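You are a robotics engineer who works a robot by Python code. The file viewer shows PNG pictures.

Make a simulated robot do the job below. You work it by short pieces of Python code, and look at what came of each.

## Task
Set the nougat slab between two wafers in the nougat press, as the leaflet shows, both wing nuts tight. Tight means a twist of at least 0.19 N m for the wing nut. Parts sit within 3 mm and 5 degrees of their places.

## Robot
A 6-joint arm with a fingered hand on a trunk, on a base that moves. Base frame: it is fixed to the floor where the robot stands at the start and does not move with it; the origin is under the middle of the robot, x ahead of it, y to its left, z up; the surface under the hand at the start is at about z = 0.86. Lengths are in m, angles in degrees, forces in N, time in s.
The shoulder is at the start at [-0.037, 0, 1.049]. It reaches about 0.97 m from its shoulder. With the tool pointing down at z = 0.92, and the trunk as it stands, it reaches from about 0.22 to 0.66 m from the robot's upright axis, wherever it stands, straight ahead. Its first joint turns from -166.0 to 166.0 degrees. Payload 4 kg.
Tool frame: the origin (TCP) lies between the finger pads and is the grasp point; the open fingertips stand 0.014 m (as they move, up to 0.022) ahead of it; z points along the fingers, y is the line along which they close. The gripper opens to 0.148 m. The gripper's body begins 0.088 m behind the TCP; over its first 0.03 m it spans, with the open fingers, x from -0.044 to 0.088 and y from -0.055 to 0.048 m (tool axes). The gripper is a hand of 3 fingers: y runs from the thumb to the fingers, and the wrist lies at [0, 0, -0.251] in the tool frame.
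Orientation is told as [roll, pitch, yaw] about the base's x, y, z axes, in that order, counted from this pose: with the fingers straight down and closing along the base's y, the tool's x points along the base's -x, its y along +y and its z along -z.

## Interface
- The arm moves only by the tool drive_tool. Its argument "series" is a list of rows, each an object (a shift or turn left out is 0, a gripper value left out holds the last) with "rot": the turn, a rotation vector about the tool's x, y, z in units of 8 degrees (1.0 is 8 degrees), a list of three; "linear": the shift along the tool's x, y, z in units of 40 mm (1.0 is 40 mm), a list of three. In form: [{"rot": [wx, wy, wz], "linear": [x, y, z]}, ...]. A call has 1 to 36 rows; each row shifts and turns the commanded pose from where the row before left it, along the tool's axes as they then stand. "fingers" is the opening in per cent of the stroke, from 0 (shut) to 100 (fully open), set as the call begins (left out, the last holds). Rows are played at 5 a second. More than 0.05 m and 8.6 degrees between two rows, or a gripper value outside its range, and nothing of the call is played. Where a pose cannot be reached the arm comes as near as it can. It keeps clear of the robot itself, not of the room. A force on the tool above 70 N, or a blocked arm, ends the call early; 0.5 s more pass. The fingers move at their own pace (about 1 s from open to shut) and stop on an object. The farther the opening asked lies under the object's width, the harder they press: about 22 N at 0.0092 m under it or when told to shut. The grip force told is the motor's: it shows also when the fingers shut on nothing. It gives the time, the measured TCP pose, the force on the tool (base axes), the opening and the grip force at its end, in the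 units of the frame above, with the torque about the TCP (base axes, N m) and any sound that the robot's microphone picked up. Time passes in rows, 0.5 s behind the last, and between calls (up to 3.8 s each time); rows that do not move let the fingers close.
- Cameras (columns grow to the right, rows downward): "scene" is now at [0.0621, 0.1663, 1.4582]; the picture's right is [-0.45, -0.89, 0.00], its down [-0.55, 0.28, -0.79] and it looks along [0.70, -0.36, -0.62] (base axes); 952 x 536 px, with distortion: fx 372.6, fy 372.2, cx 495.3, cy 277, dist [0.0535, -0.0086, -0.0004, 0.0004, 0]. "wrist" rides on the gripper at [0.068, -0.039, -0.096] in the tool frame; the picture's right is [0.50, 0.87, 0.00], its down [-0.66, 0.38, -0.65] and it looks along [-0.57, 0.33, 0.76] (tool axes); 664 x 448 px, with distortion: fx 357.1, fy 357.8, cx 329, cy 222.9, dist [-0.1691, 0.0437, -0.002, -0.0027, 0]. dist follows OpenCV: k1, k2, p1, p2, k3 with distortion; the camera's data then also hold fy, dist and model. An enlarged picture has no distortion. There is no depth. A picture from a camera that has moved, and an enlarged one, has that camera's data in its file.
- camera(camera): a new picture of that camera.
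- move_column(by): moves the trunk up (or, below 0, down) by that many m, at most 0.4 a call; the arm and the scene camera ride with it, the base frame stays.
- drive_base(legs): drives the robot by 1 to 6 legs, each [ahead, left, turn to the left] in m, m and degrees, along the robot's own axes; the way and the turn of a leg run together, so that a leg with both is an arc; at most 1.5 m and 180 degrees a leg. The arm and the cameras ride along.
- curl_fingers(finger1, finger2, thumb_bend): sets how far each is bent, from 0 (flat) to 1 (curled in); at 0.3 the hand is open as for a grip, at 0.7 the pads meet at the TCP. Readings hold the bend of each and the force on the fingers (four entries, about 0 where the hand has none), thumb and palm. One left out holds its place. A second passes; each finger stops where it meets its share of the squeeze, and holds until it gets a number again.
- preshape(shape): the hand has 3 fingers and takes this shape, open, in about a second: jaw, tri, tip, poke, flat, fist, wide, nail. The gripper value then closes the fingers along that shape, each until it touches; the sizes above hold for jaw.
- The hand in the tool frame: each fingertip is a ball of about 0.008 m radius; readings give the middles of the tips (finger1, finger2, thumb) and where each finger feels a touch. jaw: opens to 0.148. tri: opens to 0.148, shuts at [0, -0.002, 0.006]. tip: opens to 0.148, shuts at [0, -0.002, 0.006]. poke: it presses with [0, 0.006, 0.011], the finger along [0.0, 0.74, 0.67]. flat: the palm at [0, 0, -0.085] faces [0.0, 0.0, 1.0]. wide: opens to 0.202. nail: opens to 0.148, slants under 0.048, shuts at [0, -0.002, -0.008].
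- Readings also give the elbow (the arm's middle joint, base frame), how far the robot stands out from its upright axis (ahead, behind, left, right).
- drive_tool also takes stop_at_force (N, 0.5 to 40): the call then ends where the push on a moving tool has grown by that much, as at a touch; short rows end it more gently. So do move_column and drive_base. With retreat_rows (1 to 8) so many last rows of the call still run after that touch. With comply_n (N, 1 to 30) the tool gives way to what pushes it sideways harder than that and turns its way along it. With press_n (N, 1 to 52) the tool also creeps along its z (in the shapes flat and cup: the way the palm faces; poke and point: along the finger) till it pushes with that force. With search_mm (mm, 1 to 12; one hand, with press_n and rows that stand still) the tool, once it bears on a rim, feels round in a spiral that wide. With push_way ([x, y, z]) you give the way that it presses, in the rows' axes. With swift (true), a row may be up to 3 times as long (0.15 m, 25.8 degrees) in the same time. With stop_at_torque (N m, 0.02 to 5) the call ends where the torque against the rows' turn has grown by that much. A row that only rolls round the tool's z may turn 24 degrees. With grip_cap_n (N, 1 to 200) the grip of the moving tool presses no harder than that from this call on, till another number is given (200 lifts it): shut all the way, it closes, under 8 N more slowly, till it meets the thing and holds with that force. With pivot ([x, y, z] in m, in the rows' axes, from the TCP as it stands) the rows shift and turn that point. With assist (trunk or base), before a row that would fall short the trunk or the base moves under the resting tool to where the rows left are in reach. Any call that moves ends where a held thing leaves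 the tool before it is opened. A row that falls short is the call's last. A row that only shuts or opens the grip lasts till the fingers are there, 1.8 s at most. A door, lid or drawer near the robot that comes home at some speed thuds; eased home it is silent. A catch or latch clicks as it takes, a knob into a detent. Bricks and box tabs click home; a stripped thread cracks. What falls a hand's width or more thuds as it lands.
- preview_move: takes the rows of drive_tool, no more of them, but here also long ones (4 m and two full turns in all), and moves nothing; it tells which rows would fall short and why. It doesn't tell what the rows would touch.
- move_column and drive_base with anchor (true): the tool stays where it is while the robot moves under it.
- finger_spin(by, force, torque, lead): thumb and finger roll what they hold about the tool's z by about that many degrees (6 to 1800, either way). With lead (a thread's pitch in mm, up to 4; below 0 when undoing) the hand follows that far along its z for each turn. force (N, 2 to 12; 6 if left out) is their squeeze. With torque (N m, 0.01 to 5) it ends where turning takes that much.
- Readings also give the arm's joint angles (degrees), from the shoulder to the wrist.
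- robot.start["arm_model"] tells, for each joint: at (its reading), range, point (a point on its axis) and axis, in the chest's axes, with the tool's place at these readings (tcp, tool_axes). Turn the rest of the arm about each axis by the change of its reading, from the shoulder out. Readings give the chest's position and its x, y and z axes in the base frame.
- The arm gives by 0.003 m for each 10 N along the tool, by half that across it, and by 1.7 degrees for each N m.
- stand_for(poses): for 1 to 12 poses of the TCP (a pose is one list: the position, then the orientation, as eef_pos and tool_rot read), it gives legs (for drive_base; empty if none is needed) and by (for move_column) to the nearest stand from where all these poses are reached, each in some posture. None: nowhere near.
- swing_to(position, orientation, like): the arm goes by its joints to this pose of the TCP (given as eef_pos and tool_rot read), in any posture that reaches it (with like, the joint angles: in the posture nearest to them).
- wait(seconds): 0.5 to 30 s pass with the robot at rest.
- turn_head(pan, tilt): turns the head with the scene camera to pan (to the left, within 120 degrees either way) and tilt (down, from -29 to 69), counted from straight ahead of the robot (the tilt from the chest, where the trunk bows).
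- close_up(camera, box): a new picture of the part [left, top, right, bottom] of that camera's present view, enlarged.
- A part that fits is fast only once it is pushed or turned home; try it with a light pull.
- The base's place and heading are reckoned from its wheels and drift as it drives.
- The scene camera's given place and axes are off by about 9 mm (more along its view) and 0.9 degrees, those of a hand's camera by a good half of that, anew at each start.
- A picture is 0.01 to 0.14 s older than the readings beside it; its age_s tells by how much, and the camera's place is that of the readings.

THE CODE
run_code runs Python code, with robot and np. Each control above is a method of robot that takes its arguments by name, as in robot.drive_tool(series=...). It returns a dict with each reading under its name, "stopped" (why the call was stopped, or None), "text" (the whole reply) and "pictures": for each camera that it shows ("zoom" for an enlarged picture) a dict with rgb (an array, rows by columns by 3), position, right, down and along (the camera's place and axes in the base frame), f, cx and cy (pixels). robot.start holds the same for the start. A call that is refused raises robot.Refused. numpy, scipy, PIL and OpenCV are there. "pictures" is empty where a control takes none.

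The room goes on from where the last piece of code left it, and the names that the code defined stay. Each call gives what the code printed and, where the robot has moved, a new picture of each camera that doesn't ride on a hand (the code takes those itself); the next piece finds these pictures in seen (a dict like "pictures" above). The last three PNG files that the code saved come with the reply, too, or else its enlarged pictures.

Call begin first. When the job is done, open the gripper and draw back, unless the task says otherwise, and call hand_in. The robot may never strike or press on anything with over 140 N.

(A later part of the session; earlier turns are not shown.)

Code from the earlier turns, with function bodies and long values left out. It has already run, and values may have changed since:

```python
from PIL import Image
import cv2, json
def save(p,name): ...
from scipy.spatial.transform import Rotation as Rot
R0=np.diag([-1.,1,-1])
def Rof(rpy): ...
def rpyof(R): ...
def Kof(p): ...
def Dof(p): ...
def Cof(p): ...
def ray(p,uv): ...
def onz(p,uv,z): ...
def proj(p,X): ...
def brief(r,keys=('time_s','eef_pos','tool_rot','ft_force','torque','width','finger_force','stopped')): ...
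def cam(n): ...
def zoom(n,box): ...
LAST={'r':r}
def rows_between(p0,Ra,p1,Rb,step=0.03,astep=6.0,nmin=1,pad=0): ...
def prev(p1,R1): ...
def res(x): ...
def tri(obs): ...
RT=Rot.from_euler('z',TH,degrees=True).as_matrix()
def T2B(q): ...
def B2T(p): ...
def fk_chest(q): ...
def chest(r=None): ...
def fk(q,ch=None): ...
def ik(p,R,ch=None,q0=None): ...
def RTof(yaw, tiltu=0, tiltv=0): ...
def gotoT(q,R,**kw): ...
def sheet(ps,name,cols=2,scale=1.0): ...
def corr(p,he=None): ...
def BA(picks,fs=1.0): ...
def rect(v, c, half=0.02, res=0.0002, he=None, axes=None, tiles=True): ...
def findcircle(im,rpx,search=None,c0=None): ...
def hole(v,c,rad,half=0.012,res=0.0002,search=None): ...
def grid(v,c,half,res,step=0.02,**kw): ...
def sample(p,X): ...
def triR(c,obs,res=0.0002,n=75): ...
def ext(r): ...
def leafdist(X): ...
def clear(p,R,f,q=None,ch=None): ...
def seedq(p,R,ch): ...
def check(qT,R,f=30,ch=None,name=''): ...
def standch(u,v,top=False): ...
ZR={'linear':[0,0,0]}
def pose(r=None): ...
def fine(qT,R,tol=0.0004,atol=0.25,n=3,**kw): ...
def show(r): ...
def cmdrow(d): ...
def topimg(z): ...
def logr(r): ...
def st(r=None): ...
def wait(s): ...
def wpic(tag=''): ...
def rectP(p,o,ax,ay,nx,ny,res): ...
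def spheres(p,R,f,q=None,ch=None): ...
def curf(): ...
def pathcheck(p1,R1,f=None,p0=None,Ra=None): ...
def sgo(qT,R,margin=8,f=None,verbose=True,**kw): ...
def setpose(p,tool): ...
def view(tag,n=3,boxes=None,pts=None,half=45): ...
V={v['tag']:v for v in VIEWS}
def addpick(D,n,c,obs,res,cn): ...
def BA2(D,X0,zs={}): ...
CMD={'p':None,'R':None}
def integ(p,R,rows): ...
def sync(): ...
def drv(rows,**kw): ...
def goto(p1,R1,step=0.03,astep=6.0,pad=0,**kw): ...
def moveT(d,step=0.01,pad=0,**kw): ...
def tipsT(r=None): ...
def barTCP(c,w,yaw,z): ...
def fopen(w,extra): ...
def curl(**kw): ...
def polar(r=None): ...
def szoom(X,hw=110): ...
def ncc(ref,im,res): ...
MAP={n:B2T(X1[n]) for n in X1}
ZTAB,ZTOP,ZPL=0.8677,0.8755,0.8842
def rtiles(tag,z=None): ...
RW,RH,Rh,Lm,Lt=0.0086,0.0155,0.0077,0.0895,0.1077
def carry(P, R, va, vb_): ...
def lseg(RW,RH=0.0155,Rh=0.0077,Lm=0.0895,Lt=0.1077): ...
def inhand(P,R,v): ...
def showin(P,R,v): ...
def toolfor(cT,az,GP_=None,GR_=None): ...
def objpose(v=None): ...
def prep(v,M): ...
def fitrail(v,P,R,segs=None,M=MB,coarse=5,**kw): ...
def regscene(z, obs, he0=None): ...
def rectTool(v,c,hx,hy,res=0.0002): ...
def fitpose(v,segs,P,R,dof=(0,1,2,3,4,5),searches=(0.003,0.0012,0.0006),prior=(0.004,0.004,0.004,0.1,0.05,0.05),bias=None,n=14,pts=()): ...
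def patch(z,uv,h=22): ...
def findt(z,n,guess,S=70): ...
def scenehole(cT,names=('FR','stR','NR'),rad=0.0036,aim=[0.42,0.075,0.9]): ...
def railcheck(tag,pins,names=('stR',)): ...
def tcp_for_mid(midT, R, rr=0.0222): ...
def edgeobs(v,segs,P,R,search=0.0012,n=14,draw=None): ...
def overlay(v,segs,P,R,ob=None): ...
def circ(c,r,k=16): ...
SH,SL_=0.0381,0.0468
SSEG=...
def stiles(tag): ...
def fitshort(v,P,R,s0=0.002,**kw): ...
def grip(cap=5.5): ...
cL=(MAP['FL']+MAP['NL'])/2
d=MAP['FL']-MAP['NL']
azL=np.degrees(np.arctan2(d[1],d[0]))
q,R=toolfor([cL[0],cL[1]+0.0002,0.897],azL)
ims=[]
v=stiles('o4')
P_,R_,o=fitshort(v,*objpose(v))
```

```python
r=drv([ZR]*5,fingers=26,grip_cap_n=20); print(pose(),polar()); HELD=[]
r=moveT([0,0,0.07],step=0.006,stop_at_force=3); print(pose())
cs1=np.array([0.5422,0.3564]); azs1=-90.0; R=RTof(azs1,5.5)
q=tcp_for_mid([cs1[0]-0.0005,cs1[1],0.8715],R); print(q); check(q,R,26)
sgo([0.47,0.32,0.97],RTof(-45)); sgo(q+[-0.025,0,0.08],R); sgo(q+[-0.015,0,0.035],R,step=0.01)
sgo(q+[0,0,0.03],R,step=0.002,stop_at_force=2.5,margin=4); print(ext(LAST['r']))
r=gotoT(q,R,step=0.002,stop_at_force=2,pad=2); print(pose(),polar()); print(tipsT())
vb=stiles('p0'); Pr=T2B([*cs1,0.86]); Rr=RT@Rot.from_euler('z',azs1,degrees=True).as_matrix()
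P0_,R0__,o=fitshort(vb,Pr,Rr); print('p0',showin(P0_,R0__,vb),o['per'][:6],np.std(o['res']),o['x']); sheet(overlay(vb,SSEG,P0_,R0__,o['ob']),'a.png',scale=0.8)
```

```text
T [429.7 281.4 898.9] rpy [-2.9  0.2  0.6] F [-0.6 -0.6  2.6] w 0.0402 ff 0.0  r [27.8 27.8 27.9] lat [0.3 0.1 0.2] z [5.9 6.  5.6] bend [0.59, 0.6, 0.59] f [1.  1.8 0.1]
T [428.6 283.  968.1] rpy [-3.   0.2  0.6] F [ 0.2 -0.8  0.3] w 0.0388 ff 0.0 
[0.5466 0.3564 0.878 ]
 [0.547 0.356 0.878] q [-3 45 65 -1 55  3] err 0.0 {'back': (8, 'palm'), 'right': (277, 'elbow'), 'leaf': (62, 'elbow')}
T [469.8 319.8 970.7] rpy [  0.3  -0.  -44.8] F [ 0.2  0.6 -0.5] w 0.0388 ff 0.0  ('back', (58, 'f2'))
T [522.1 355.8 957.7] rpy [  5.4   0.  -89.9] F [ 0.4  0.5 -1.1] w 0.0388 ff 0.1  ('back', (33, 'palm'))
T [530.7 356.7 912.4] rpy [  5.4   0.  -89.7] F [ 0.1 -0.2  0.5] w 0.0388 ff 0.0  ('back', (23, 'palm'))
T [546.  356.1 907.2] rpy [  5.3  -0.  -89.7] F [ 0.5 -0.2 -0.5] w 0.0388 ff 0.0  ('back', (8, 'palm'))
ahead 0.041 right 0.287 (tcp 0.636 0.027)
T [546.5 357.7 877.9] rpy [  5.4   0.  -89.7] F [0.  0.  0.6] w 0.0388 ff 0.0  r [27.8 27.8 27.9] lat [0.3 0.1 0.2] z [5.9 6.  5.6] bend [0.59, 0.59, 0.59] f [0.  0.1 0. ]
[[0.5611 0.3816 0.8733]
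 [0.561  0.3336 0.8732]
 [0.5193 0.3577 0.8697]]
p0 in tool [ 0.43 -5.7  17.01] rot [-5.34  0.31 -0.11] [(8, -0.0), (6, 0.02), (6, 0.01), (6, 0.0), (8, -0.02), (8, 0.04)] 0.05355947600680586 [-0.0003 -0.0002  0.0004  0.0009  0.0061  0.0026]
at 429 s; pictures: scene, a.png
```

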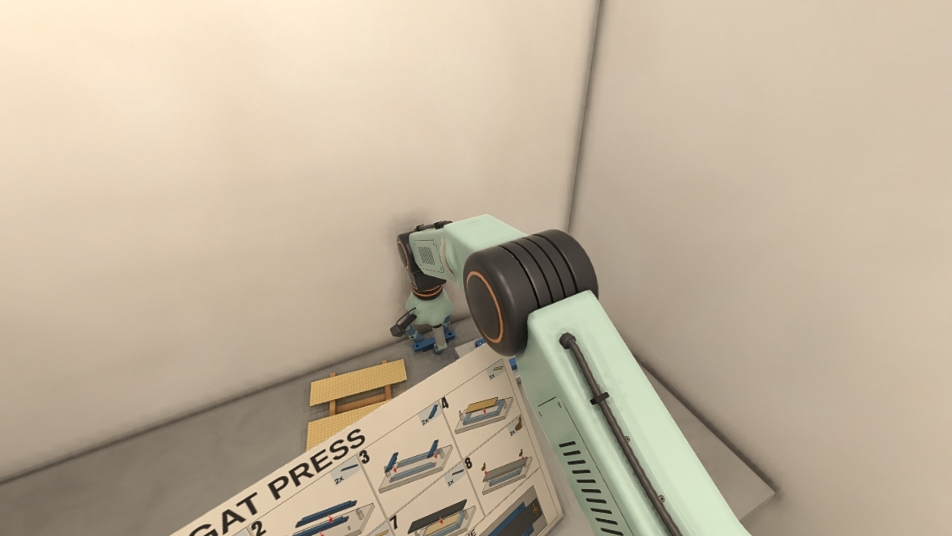

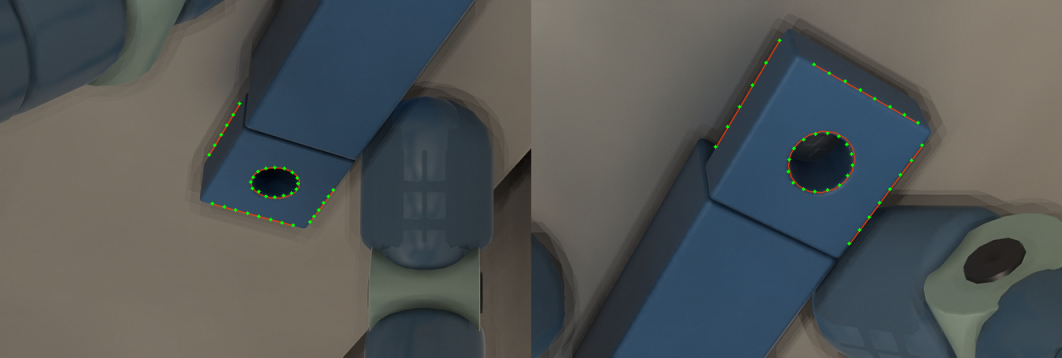

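```python
grip()
v=stiles('p1'); P_,R_,o=fitshort(v,P0_,R0__@Rot.from_rotvec([0.03,0,0]).as_matrix()); print('p1',showin(P_,R_,v),np.std(o['res']))
GP,GR=inhand(P_,R_@Rot.from_euler('y',-0.4,degrees=True).as_matrix(),v)
r=moveT([-0.003,0,0.04],step=0.005,stop_at_force=3); print(pose(),polar())
HELD=[([x,-0.005,0.008],0.012) for x in np.linspace(-0.04,0.04,5)]
sgo([0.51,0.35,0.97],RTof(-90,3),step=0.015); sgo([0.43,0.2,0.97],RTof(-90),step=0.02)
cR=(MAP['FR']+MAP['NR'])/2; d=MAP['NR']-MAP['FR']; azR=np.degrees(np.arctan2(d[1],d[0])); print(cR,azR)
q,R=toolfor([cR[0],cR[1]+0.04,0.945],azR); sgo(q,R,step=0.015,astep=4)
q,R=toolfor([cR[0],cR[1],0.935],azR); sgo(q,R,step=0.008,stop_at_force=3)
q,R=toolfor([cR[0],cR[1],0.925],azR); sgo(q,R,step=0.004,stop_at_force=3); print(ext(LAST['r']))
v=view('p2',pts=[MAP['FR'],B2T(objpose()[0]+objpose()[1]@[SH,0,RH]),B2T(objpose()[0]+objpose()[1]@[-SH,0,RH])],half=55)
P_,R_,o=fitshort(v,*objpose(v)); print('p2',showin(P_,R_,v),np.std(o['res']))
ims=[]
for z in (0.8975,ZPL+Rh,ZPL+RH):
    im=grid(v,[*MAP['FR'][:2],z],0.02,0.0001,step=0.005); cv2.drawMarker(im,(200,200),(255,0,0),0,10); ims.append(im)
sheet(ims,'a.png',cols=3)
```

```text
21 r [18.7 19.4 22.7] lat [ 0.8 -0.4 -1.3] z [4.9 5.  4.7] bend [0.64, 0.65, 0.62] f [0.5 0.4 0.6]
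18.5 r [16.5 17.6 20.9] lat [ 0.4 -1.4 -1.2] z [3.5 3.7 6.1] bend [0.66, 0.66, 0.63] f [1.  1.1 1.9]
T [546.5 357.3 877.9] rpy [  5.4  -0.1 -89.7] F [-0.3 -0.2 -0.4] w 0.0257 ff 5.2  r [16.5 15.7 20.3] lat [ 0.4 -1.   0.4] z [3.5 3.4 4.6] bend [0.66, 0.67, 0.63] f [2.2 2.3 4.6]
p1 in tool [ 0.93 -5.8  16.18] rot [-0.97  0.53  0.01] 0.05346369600513779
T [544.4 357.1 919.1] rpy [  5.5   0.  -89.8] F [ 0.3 -0.5 -0.7] w 0.0255 ff 5.6  r [15.7 15.5 20.3] lat [ 0.8 -1.6  0.4] z [4.4 3.3 4.6] bend [0.67, 0.67, 0.63] f [2.5 1.9 4.5]
T [509.2 348.5 970.6] rpy [  2.9   0.  -90.1] F [-0.6  0.3 -0.9] w 0.0253 ff 5.7  ('back', (18, 'palm'))
T [428.6 200.4 969.1] rpy [  0.2  -0.2 -90. ] F [-1.1  0.3 -1.2] w 0.0246 ff 5.4  ('back', (49, 'palm'))
[0.4325 0.0782 0.8976] -179.5890047950914
T [430.6 111.9 961. ] rpy [   0.8    0.  -179.6] F [-0.  -0.2 -1. ] w 0.0246 ff 5.6  ('back', (61, 'cam'))
T [430.3  72.7 950.3] rpy [   0.8    0.  -179.5] F [ 0.6  0.1 -0.2] w 0.0246 ff 5.7  ('right', (45, 'wrist'))
T [432.2  72.2 941.1] rpy [   0.9    0.1 -179.6] F [ 0.5 -0.7  0. ] w 0.0241 ff 5.7  ('right', (45, 'wrist'))
ahead 0.094 right 0.049 (tcp 0.523 -0.257)
p2 in tool [ 0.95 -6.53 16.18] rot [-1.71  0.87  1.33] 0.0572063028504508
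at 449 s; pictures: scene, a.png
```

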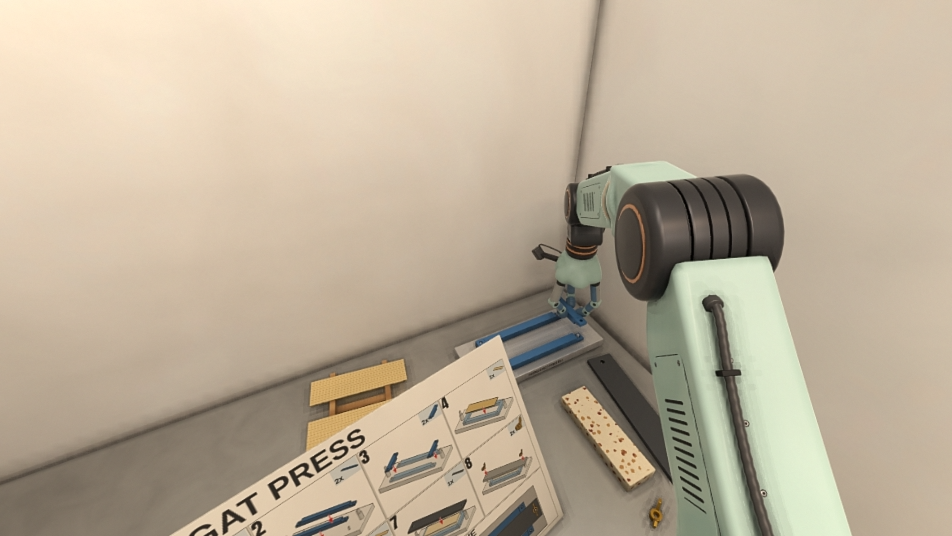

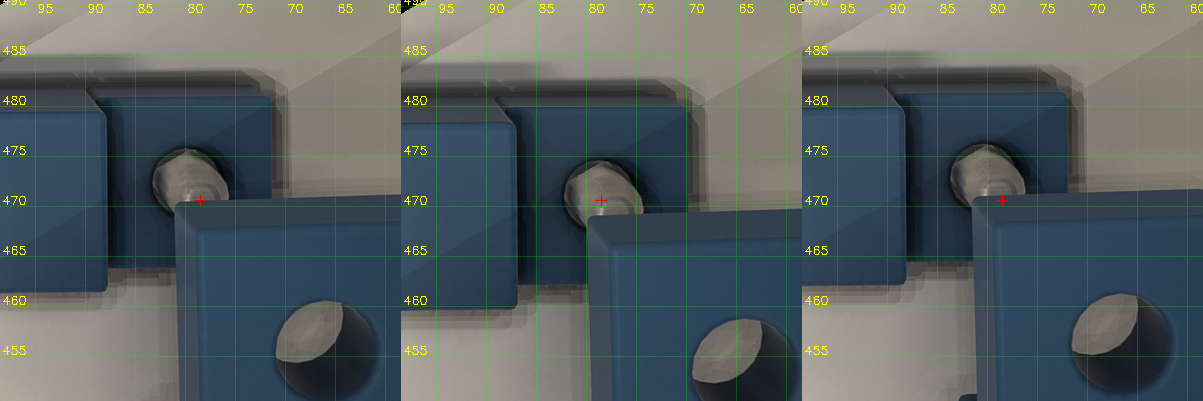

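```python
GP,GR=inhand(P_,R_@Rot.from_euler('y',-0.4,degrees=True).as_matrix(),v)
q,R=toolfor([cR[0],cR[1]-0.0002,0.897],azR); sgo(q,R,step=0.003,astep=1,stop_at_force=2.5)
v=view('p3',pts=[MAP['FR'],MAP['NR'],B2T(objpose()[0]+objpose()[1]@[SH,0,RH])],half=62)
P_,R_,o=fitshort(v,*objpose(v)); print('p3',showin(P_,R_,v),np.std(o['res']))
print('holes-pins',np.round((B2T(P_+R_@[SH,0,Rh])-MAP['NR'])*1000,1),np.round((B2T(P_+R_@[-SH,0,Rh])-MAP['FR'])*1000,1))
ims=[]
for n in ('FR','NR'):
    im=grid(v,[*MAP[n][:2],ZPL+RH],0.02,0.0001,step=0.005); cv2.drawMarker(im,(200,200),(255,0,0),0,10); ims.append(im)
sheet(ims,'a.png',cols=2)
zc,uv=scenehole(B2T(P_+R_@[SH,0,RH]),names=('stR',)); print(B2T(P_+R_@[SH,0,RH])); save(zc,'b.png')
```

```text
T [431.3  73.4 912.2] rpy [  1.5  -0.4 179. ] F [ 0.6  0.8 -0.5] w 0.0241 ff 5.7  ('right', (45, 'wrist'))
p3 in tool [ 1.21 -6.22 16.45] rot [-1.38  1.19  0.57] 0.05528490974822418
holes-pins [-0.2  1.5  5. ] [-0.2  0.5  6.4]
stR (599, 107) 0.89
reg res [0. 0.] [ 5.7 -1.4  2.7  0.1 -4.8 -2.1]
scene hole [0.3933 0.0786 0.9106] 3.55 4.0
[0.3942 0.0795 0.9106]
at 451 s; pictures: scene, a.png, b.png
```

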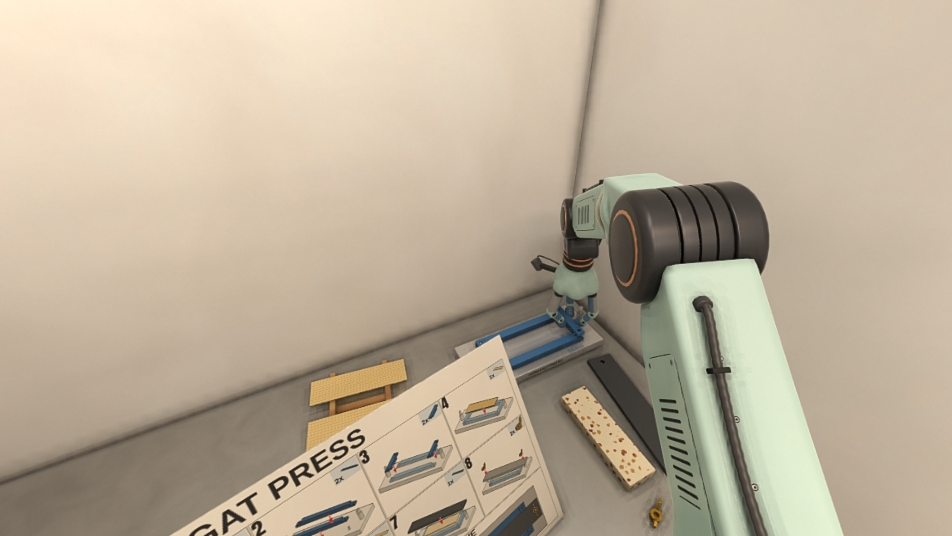

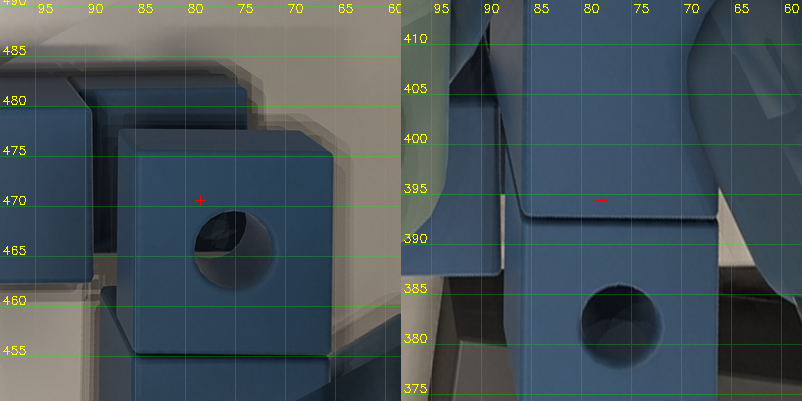

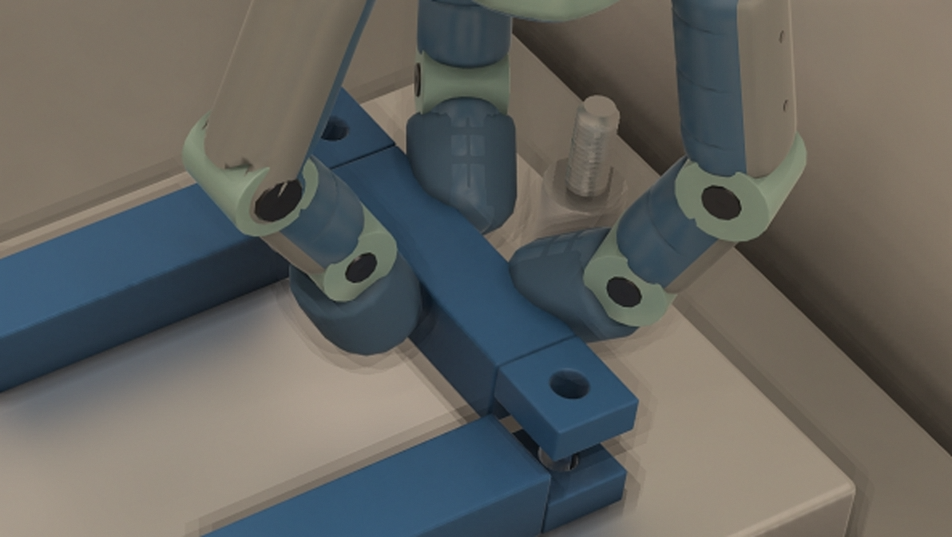

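```python
def nudge(d,rotT,about=None,**kw):
    # rotate (degrees about table axes) about a point (base frame), then shift, from the commanded pose
    dR=RT@Rot.from_rotvec(np.radians(rotT)).as_matrix()@RT.T; a=CMD['p'] if about is None else about
    kw.setdefault('step',0.001); kw.setdefault('astep',0.5)
    return goto(a+dR@(CMD['p']-a)+RT@np.array(d,float),dR@CMD['R'],**kw)
r=nudge([0.0003,-0.0003,-0.001],[0,0.6,0.7],about=P_+R_@[0,0,Rh]); print(pose())
r=moveT([0,0,-0.013],step=0.0007,stop_at_force=2); print(pose(),polar(),tipsT()[:,2])
v=stiles('p4'); P_,R_,o=fitshort(v,*objpose(v)); print('p4',showin(P_,R_,v),np.std(o['res']),B2T(P_))
sheet(v['tiles'],'a.png')
```

```text
T [431.7  73.  911.7] rpy [  1.8  -1.1 179.5] F [ 0.5 -0.1 -0.2] w 0.0241 ff 5.7 
STOPPED stopped in row 19: the force on the tool changed by as much as was ask
T [431.9  72.2 899.9] rpy [  1.7  -1.1 179.4] F [ 1.  -0.2  1. ] w 0.0246 ff 5.6 stopped in row 19: the force on the tool changed by as much as was asked; the commanded pose now lies on the row's line, as far along as the tool got r [15.9 14.  21.4] lat [-0.1 -0.9  0.2] z [3.5 4.8 5.9] bend [0.67, 0.67, 0.63] f [2.  3.1 5.3] [0.8964 0.8956 0.8934]
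p4 in tool [ 0.81 -6.13 16.54] rot [-0.69  0.97  0.73] 0.06304670275671562 [0.4324 0.0778 0.8832]
at 456 s; pictures: scene, a.png
```

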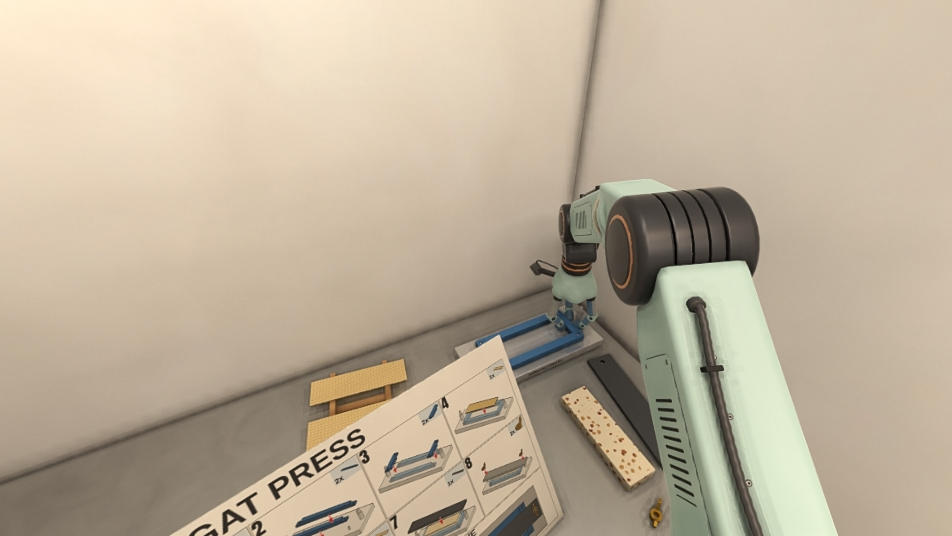

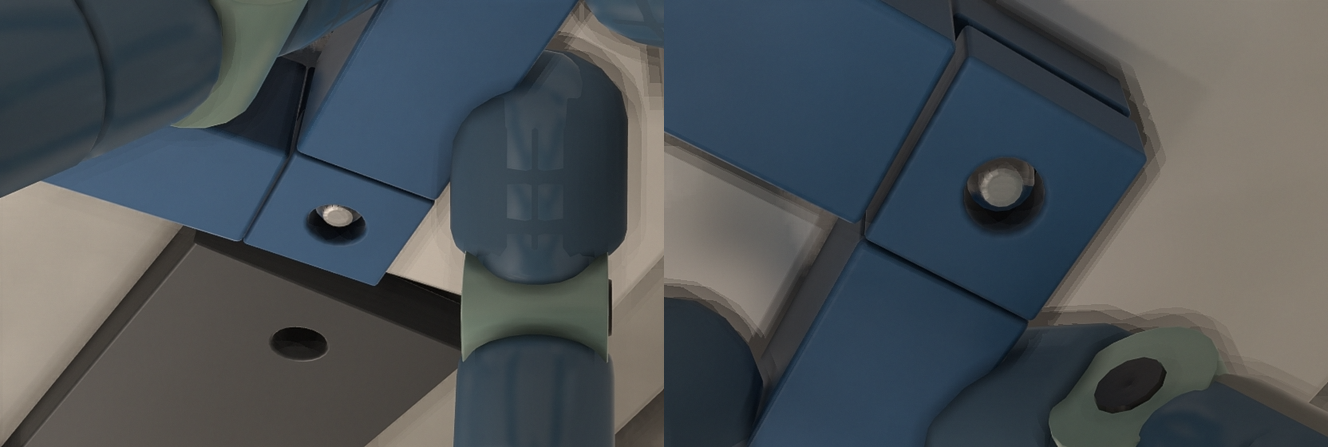

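```python
r=drv([ZR]*5,fingers=25,grip_cap_n=20); print(pose(),polar()); HELD=[]
r=moveT([0,0,0.07],step=0.006,stop_at_force=3); print(pose())
sgo([0.42,0.17,0.99],RTof(-100),f=60); sgo([0.40,0.175,1.02],RTof(-30,-8),f=100); view('q0')
Image.fromarray(grid(V['q0'],[0.432,0.177,ZPL+RH],(0.06,0.13),0.0002,step=0.01)).save('a.png')
sgo([0.45,0.33,1.0],RTof(-10),f=80); sgo([0.45,0.47,0.99],RTof(20),f=80); view('q1')
sgo([0.44,0.53,0.99],RTof(-40),f=80); view('q2')
sheet([grid(V[t],[0.46,0.525,0.878],(0.11,0.12),0.0003,step=0.02) for t in ('q1','q2')],'b.png')
```

```text
T [432.   72.1 899.9] rpy [  1.7  -1.1 179.3] F [ 0.4 -0.2 -0.3] w 0.0374 ff 0.0  r [25.2 25.  27.1] lat [ 0.  -0.9 -0.4] z [6.3 4.9 6.1] bend [0.6, 0.61, 0.6] f [0.1 0.  0.1]
T [430.5  71.2 969.8] rpy [  1.8  -1.  179.5] F [-0.2 -0.3  0.7] w 0.0374 ff 0.1 
T [420.1 169.4 989.6] rpy [  -0.1   -0.3 -100. ] F [ 0.3 -0.2  0.6] w 0.0876 ff 0.1  ('right', (49, 'f2'))
T [ 399.8  175.2 1018.8] rpy [ -4.3   6.7 -30. ] F [-0.6  0.3 -0.6] w 0.1472 ff 0.0  ('back', (98, 'f2'))
T [449.1 329.3 998.1] rpy [ -0.1  -0.1 -10.1] F [-0.6  0.5  1.1] w 0.1188 ff 0.0  ('back', (64, 'f2'))
T [451.3 468.7 989.9] rpy [-0.1  0.2 19.9] F [-0.  -0.2  0. ] w 0.1188 ff 0.0  ('back', (66, 'f2'))
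T [440.5 529.8 990. ] rpy [ -0.2  -0.2 -40. ] F [0.7 0.5 0.1] w 0.1188 ff 0.0  ('back', (67, 'f2'))
at 474 s; pictures: scene, a.png, b.png
```

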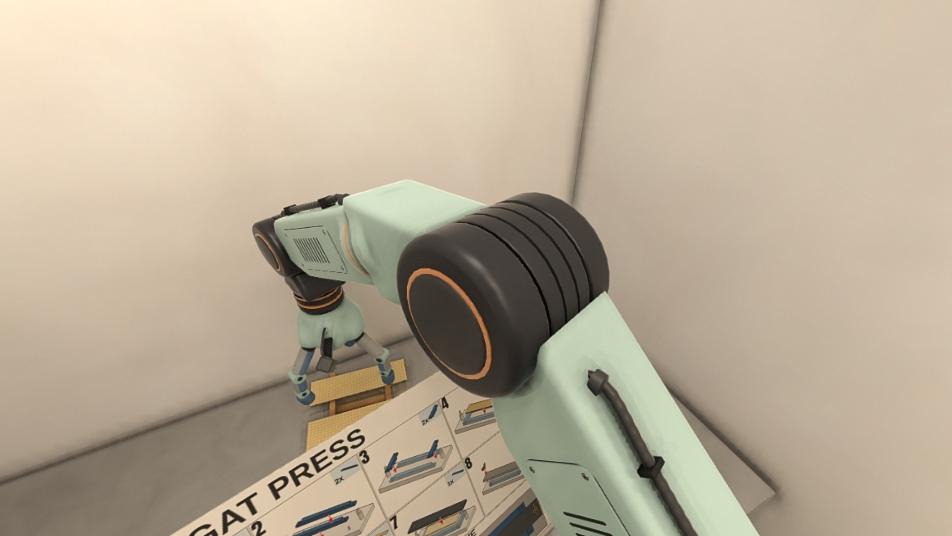

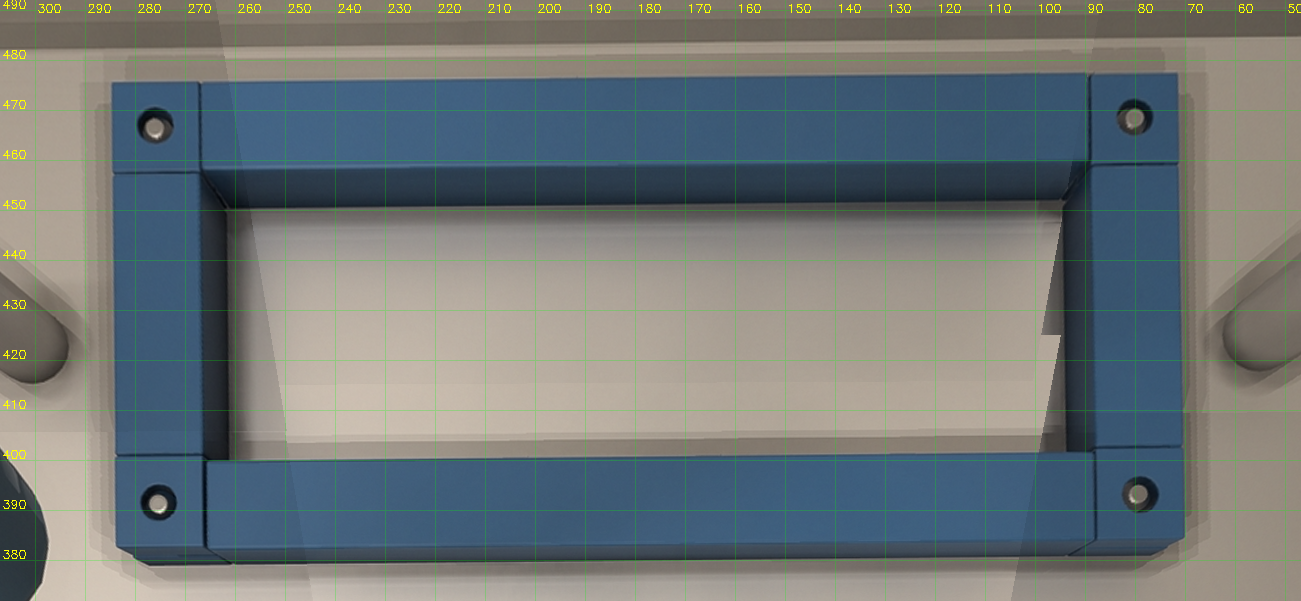

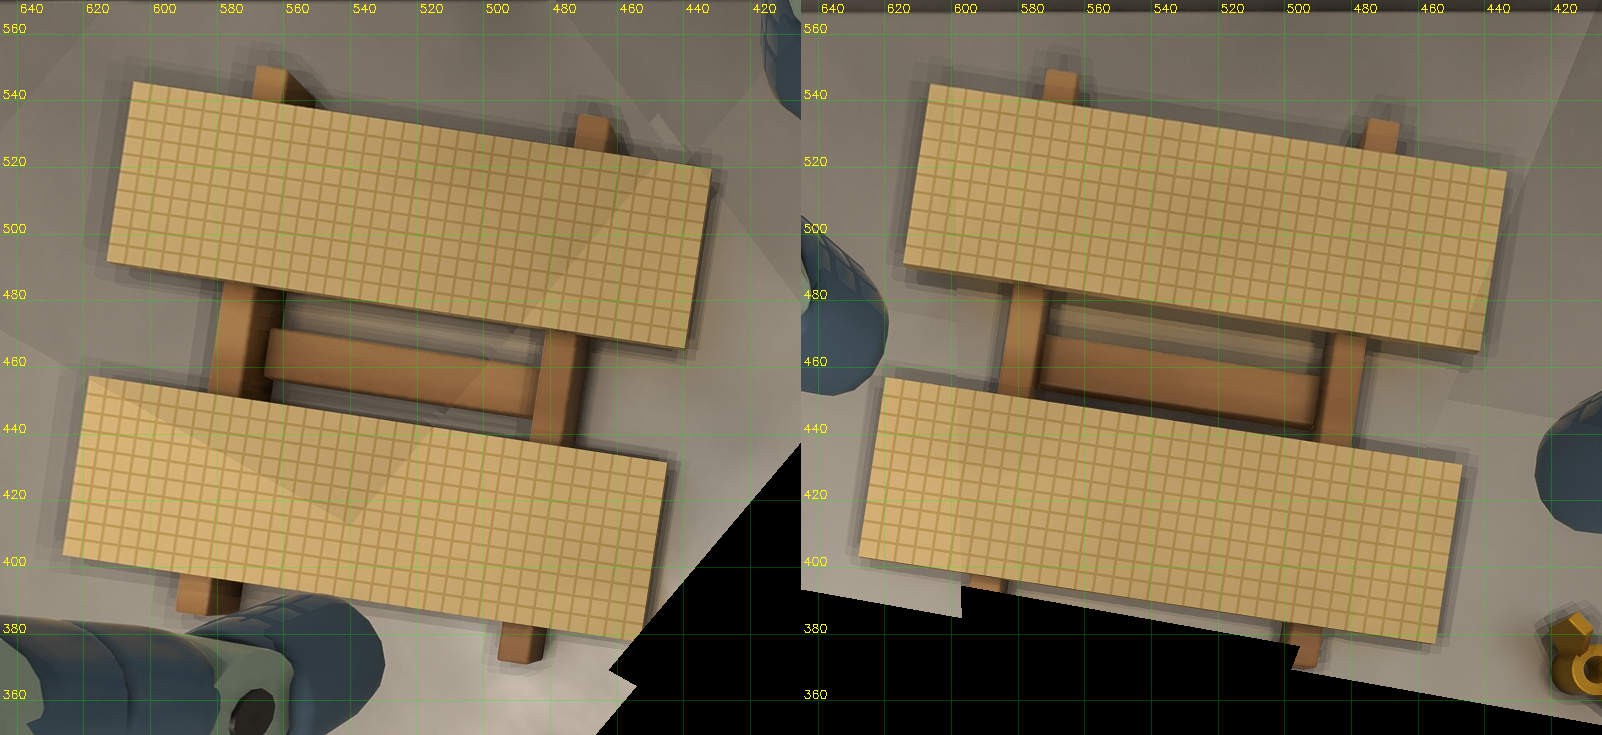

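```python
WT=['c7','c8','e5','n0','n1','q1','q2']
WC=dict(a1=[0.5452,0.606],b1=[0.519,0.432],c1=[0.465,0.440],d1=[0.4915,0.614],a2=[0.457,0.619],b2=[0.431,0.446],c2=[0.377,0.454],d2=[0.403,0.627])
ims=[]
for n,c in WC.items():
    for t in WT:
        im=rect(V[t],[*c,0.8765],0.008,0.0001); cv2.drawMarker(im,(80,80),(255,0,0),0,8); ims.append(im)
sheet(ims,'a.png',cols=len(WT))
sheet([zoom('wrist',[230,60,430,195]),V['q2']],'b.png')
```

```text
at 474 s; pictures: a.png, b.png
```

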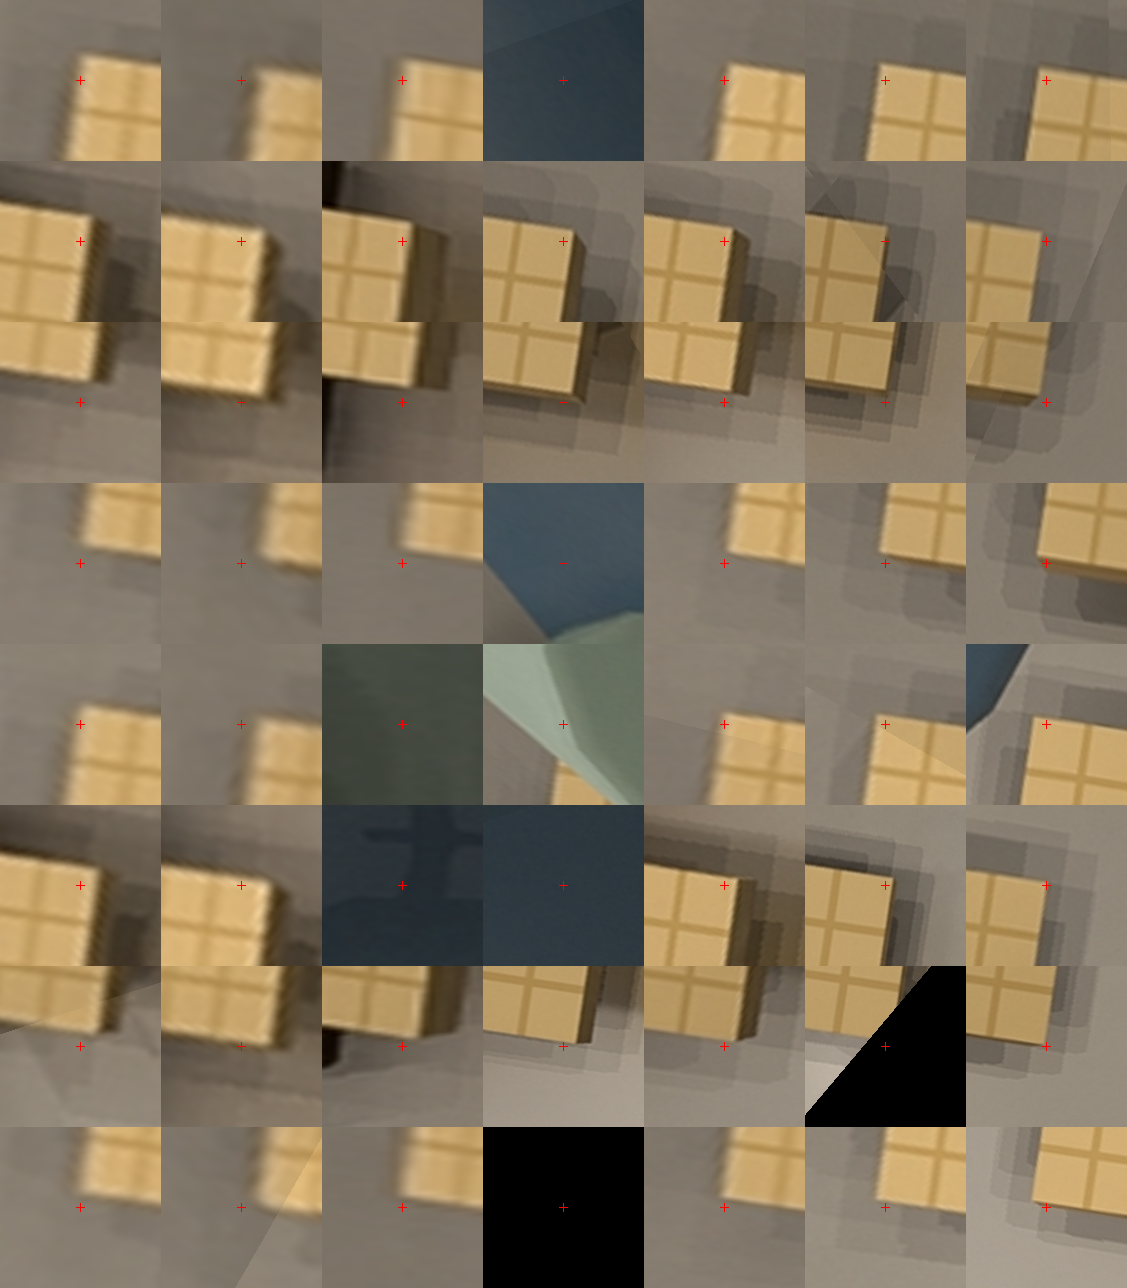

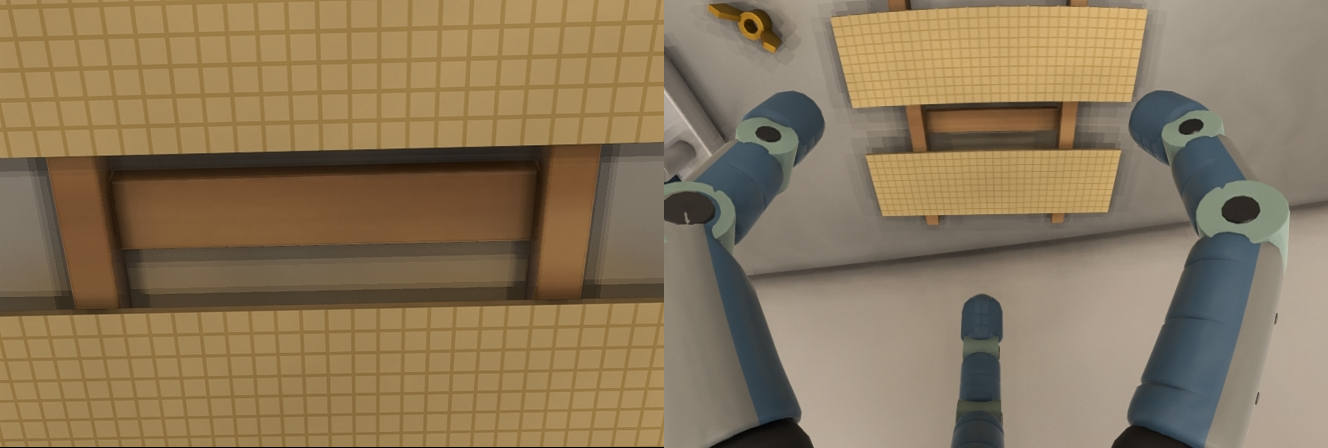

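```python
WL,WW,WH=0.08825,0.0274,0.0022
WSEG=[([0.035,WW,0],[0.085,WW,0],12),([-0.055,WW,0],[-0.008,WW,0],12),([0.03,-WW,0],[0.085,-WW,0],12),([-0.022,-WW,0],[0.0,-WW,0],6),([WL,-WW+.003,0],[WL,WW-.003,0],14),([-WL,-0.005,0],[-WL,0.012,0],6)]
MW=[[1,0,-1],[0.1,0.1,0.1],[0,0,0]]
def wtiles(tag,P,R):
    return view(tag,pts=[B2T(P+R@np.array(x)) for x in ([0.07,0,0],[0.02,0.02,0],[0.01,-0.02,0],[-0.035,0.02,0],[-0.04,-0.02,0],[-0.08,0.005,0])],half=62)
def fitwafer(v,P,R,s0=0.002,segs=None,**kw):
    segs=segs or WSEG; prep(v,MW); P,R,o=fitpose(v,segs,P,R,dof=(0,1,5),searches=(s0,0.001)); return fitpose(v,segs,P,R,searches=(0.0008,0.0005),**kw)
def Rz_T(az): return RT@Rot.from_euler('z',az,degrees=True).as_matrix()
cw=np.array([0.4176,0.5364,0.8765]); azw=-98.6; Pw,Rw=T2B(cw),Rz_T(azw)
GPW=np.array([-0.031,-0.0117,0.0048]); q,R=toolfor(cw,azw,GPW,R0); print(q); check(q,R,60)
sgo(q+[0,0,0.09],R,f=60); sgo(q+[0,0,0.035],R,step=0.01); sgo(q+[0,0,0.013],R,step=0.003,stop_at_force=2)
v=wtiles('r0',Pw,Rw)
P_,R_,o=fitwafer(v,Pw,Rw,dof=(0,1,5)); print('3dof',showin(P_,R_,v),o['per'],o['x'])
P_,R_,o=fitwafer(v,Pw,Rw); print('6dof',showin(P_,R_,v),o['per'],o['x'])
sheet(overlay(v,WSEG,P_,R_,o['ob']),'a.png',cols=3,scale=0.7); save(v,'b.png')
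```

```text
[0.4338 0.5653 0.8813]
 [0.434 0.565 0.881] q [-24  39  78  -5  55  35] err 0.0 {'back': (106, 'f1'), 'right': (282, 'upper'), 'leaf': (67, 'fore')}
T [433.3 566.5 971.1] rpy [ -0.3  -0.  -98.5] F [0.5 0.7 0.3] w 0.0881 ff 0.0  ('back', (77, 'f2'))
T [433.7 565.2 916.3] rpy [ -0.2   0.  -98.4] F [ 0.4 -0.4 -0.1] w 0.0881 ff 0.0  ('leaf', (86, 'fore'))
T [433.7 565.8 893.8] rpy [ -0.2   0.  -98.4] F [0.8 0.9 0.3] w 0.0881 ff 0.1  ('leaf', (74, 'fore'))
3dof in tool [-31.08 -10.92  17.37] rot [ 0.19 -0.01 -0.31] [(12, 0.11), (12, 0.04), (12, -0.06), (6, -0.12), (14, 0.0), None] [ 0.  0.  0.  0.  0. -0.]
6dof in tool [-30.3  -11.07  16.85] rot [ 0.2   0.03 -0.21] [(12, 0.0), (12, 0.0), (12, -0.0), (6, 0.01), (14, 0.0), (6, -0.0)] [-0.0008 -0.0002  0.0005  0.0002  0.0007  0.0018]
at 480 s; pictures: scene, a.png, b.png
```

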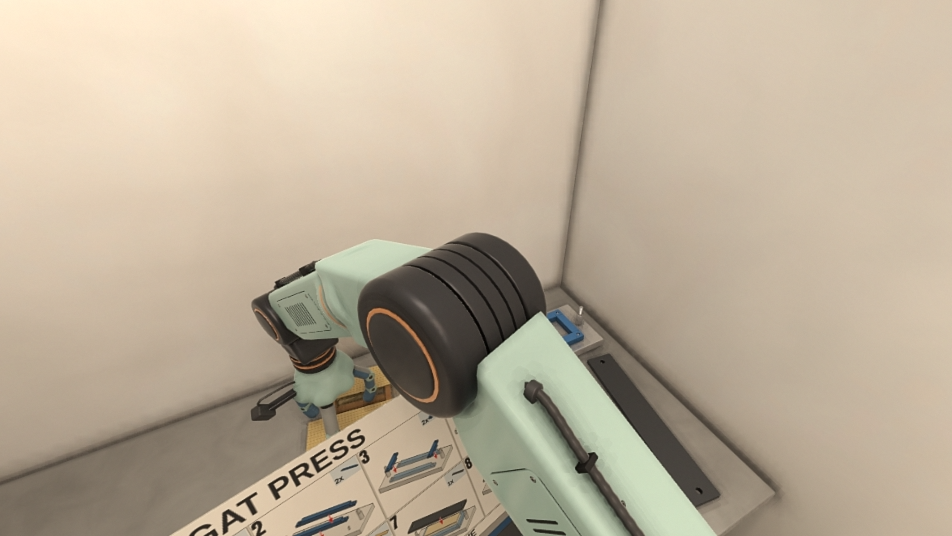

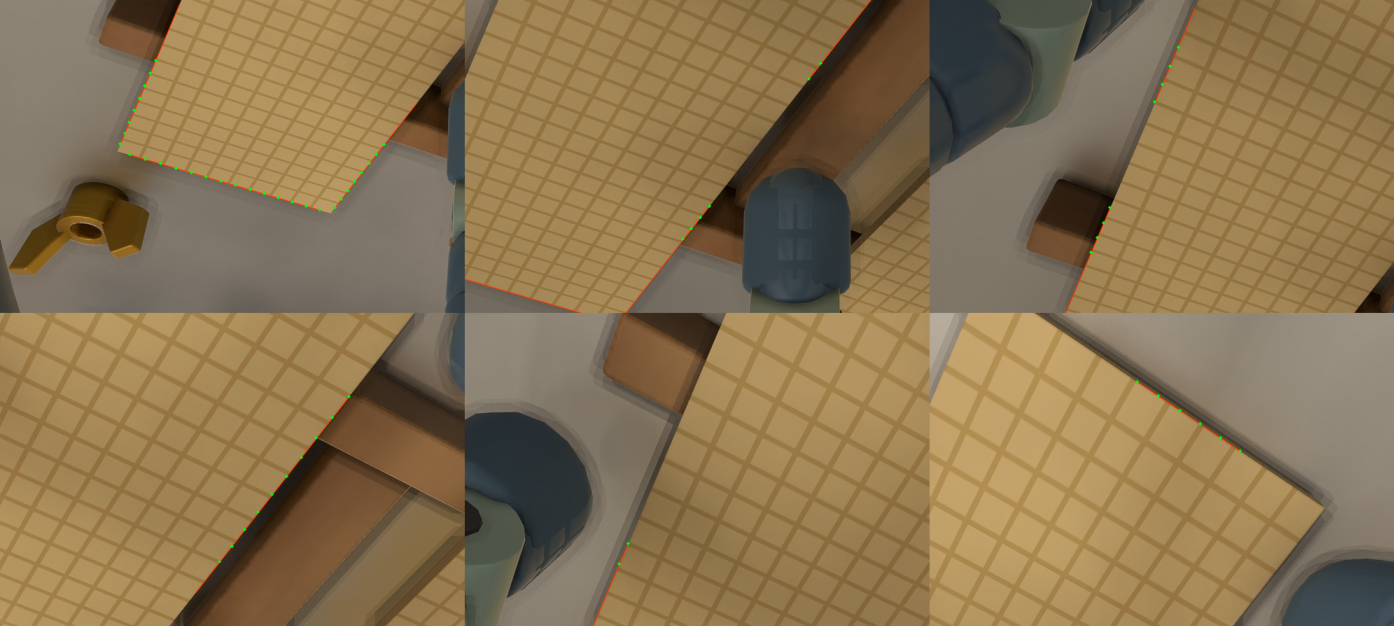

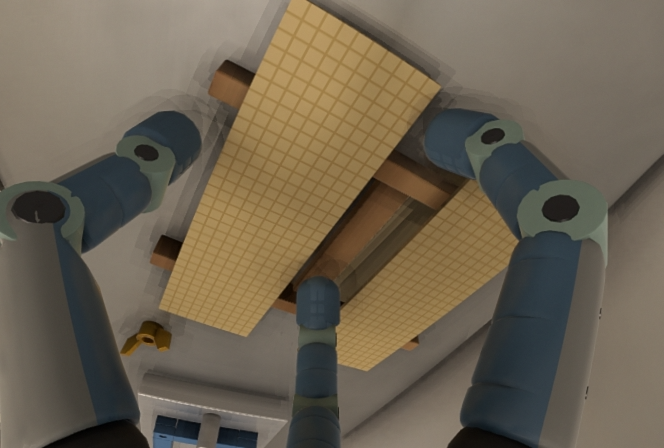

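```python
p,R=st(); r=goto(CMD['p']+R@np.array([0,0.0005,0.0123]),CMD['R'],step=0.001,stop_at_force=2,pad=2); print(pose(),polar())
v=wtiles('r1',P_,R_); P1,R1,o=fitwafer(v,P_,R_); print(showin(P1,R1,v),o['per'])
for f in (56.5,54,51.5):
    r=drv([ZR]*6,fingers=f,grip_cap_n=3); print(f,pose(),polar())
    if max(r['finger forces'])>1.0: break
v=wtiles('r2',P1,R1); P_,R_,o=fitwafer(v,P1,R1); print(showin(P_,R_,v),o['per'])
save(v,'b.png')
```

```text
T [433.5 565.6 882.1] rpy [ -0.2   0.  -98.9] F [ 0.1 -0.1 -0.3] w 0.0881 ff 0.0  r [52.3 51.6 51.1] lat [ 0.5 -0.4 -0.2] z [5.8 5.9 5.7] bend [0.46, 0.46, 0.46] f [0. 0. 0.]
in tool [-29.79 -10.96   5.83] rot [0.2  0.02 0.29] [(12, 0.01), (12, 0.01), (12, -0.01), (6, 0.01), (14, 0.0), (6, -0.0)]
56.5 T [433.5 565.6 882.1] rpy [ -0.2   0.  -98.9] F [ 0.3 -0.2 -0.8] w 0.0831 ff 0.0  r [49.5 49.9 50.2] lat [ 0.6 -0.3 -0.2] z [6.4 6.3 5.8] bend [0.47, 0.48, 0.48] f [0.  0.1 0. ]
54 T [433.5 565.6 882.1] rpy [ -0.2   0.  -98.9] F [ 0.6  0.4 -0.1] w 0.0790 ff 0.0  r [47.4 47.4 48.2] lat [ 0.  -0.1  0.4] z [6.1 5.2 7.1] bend [0.49, 0.49, 0.49] f [0.  0.  0.1]
51.5 T [433.5 565.6 882.1] rpy [ -0.2   0.  -98.9] F [ 0.3 -0.9 -0.3] w 0.0768 ff 0.0  r [46.1 46.7 46.1] lat [-0.5 -0.2  0.1] z [6.5 6.  5.4] bend [0.49, 0.49, 0.49] f [0.2 0.2 0.4]
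in tool [-29.57 -11.57   5.87] rot [ 0.19  0.01 -0.37] [(12, 0.01), (12, 0.01), (12, -0.0), (6, 0.0), (14, 0.0), (6, -0.0)]
at 488 s; pictures: scene, b.png
```

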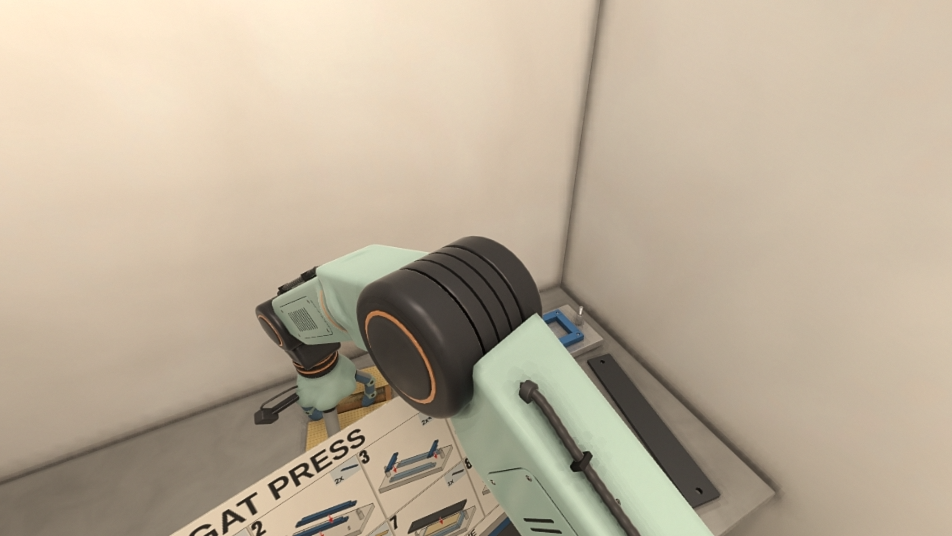

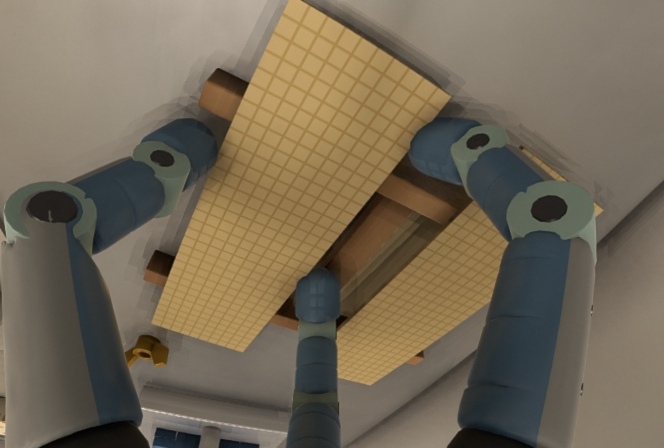

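```python
r=moveT([0,0,-0.001],step=0.001,pad=1); print(pose(),polar())
r=drv([ZR]*8,fingers=46,grip_cap_n=2); print(pose(),polar())
r=wait(1); print(pose(),polar())
v=wtiles('r3',P_,R_); P_,R_,o=fitwafer(v,P_,R_); print(showin(P_,R_,v),o['per'])
GP,GR=inhand(P_,R_,v)
r=moveT([0,0,0.008],step=0.0015,pad=2,stop_at_force=2.5); print(pose(),polar())
v=wtiles('r4',*objpose()); P_,R_,o=fitwafer(v,*objpose(v)); print(showin(P_,R_,v),o['per'])
save(v,'b.png')
```

```text
T [433.7 565.9 881.5] rpy [ -0.2   0.1 -98.9] F [0.4 0.2 1.1] w 0.0769 ff 0.1  r [46.6 46.7 46.1] lat [ 0.3 -0.2  0.1] z [6.2 6.  5.4] bend [0.49, 0.49, 0.49] f [0.2 0.5 0.5]
T [433.8 565.5 881.5] rpy [ -0.2  -0.  -99. ] F [ 0.2 -0.6  0.3] w 0.0732 ff 1.6  r [44.3 44.8 44.5] lat [ 1.2 -1.6  0.2] z [6.4 6.6 5.7] bend [0.5, 0.5, 0.5] f [1.2 1.9 2.4]
T [433.8 565.5 881.5] rpy [ -0.2  -0.  -99. ] F [ 0.1 -0.1  0.8] w 0.0732 ff 1.6  r [44.3 44.8 44.5] lat [ 1.2 -1.6  0.2] z [6.4 6.6 5.7] bend [0.5, 0.5, 0.5] f [1.1 1.8 2.4]
in tool [-29.74 -11.57   4.88] rot [ 0.17  0.05 -0.24] [(12, 0.01), (12, 0.01), (12, -0.01), (6, 0.01), (14, 0.0), (6, -0.0)]
T [433.6 566.2 888.9] rpy [ -0.2   0.  -98.9] F [ 0.4 -0.1  0.5] w 0.0731 ff 2.2  r [44.3 44.8 44.5] lat [ 1.2 -1.6  0.2] z [6.4 6.6 5.7] bend [0.5, 0.5, 0.5] f [1.2 1.2 2.4]
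in tool [-29.67 -11.59   5.19] rot [ 0.39  0.11 -0.22] [(12, 0.0), (12, 0.0), (12, -0.0), (6, 0.0), (14, 0.0), (6, -0.0)]
at 493 s; pictures: scene, b.png
```

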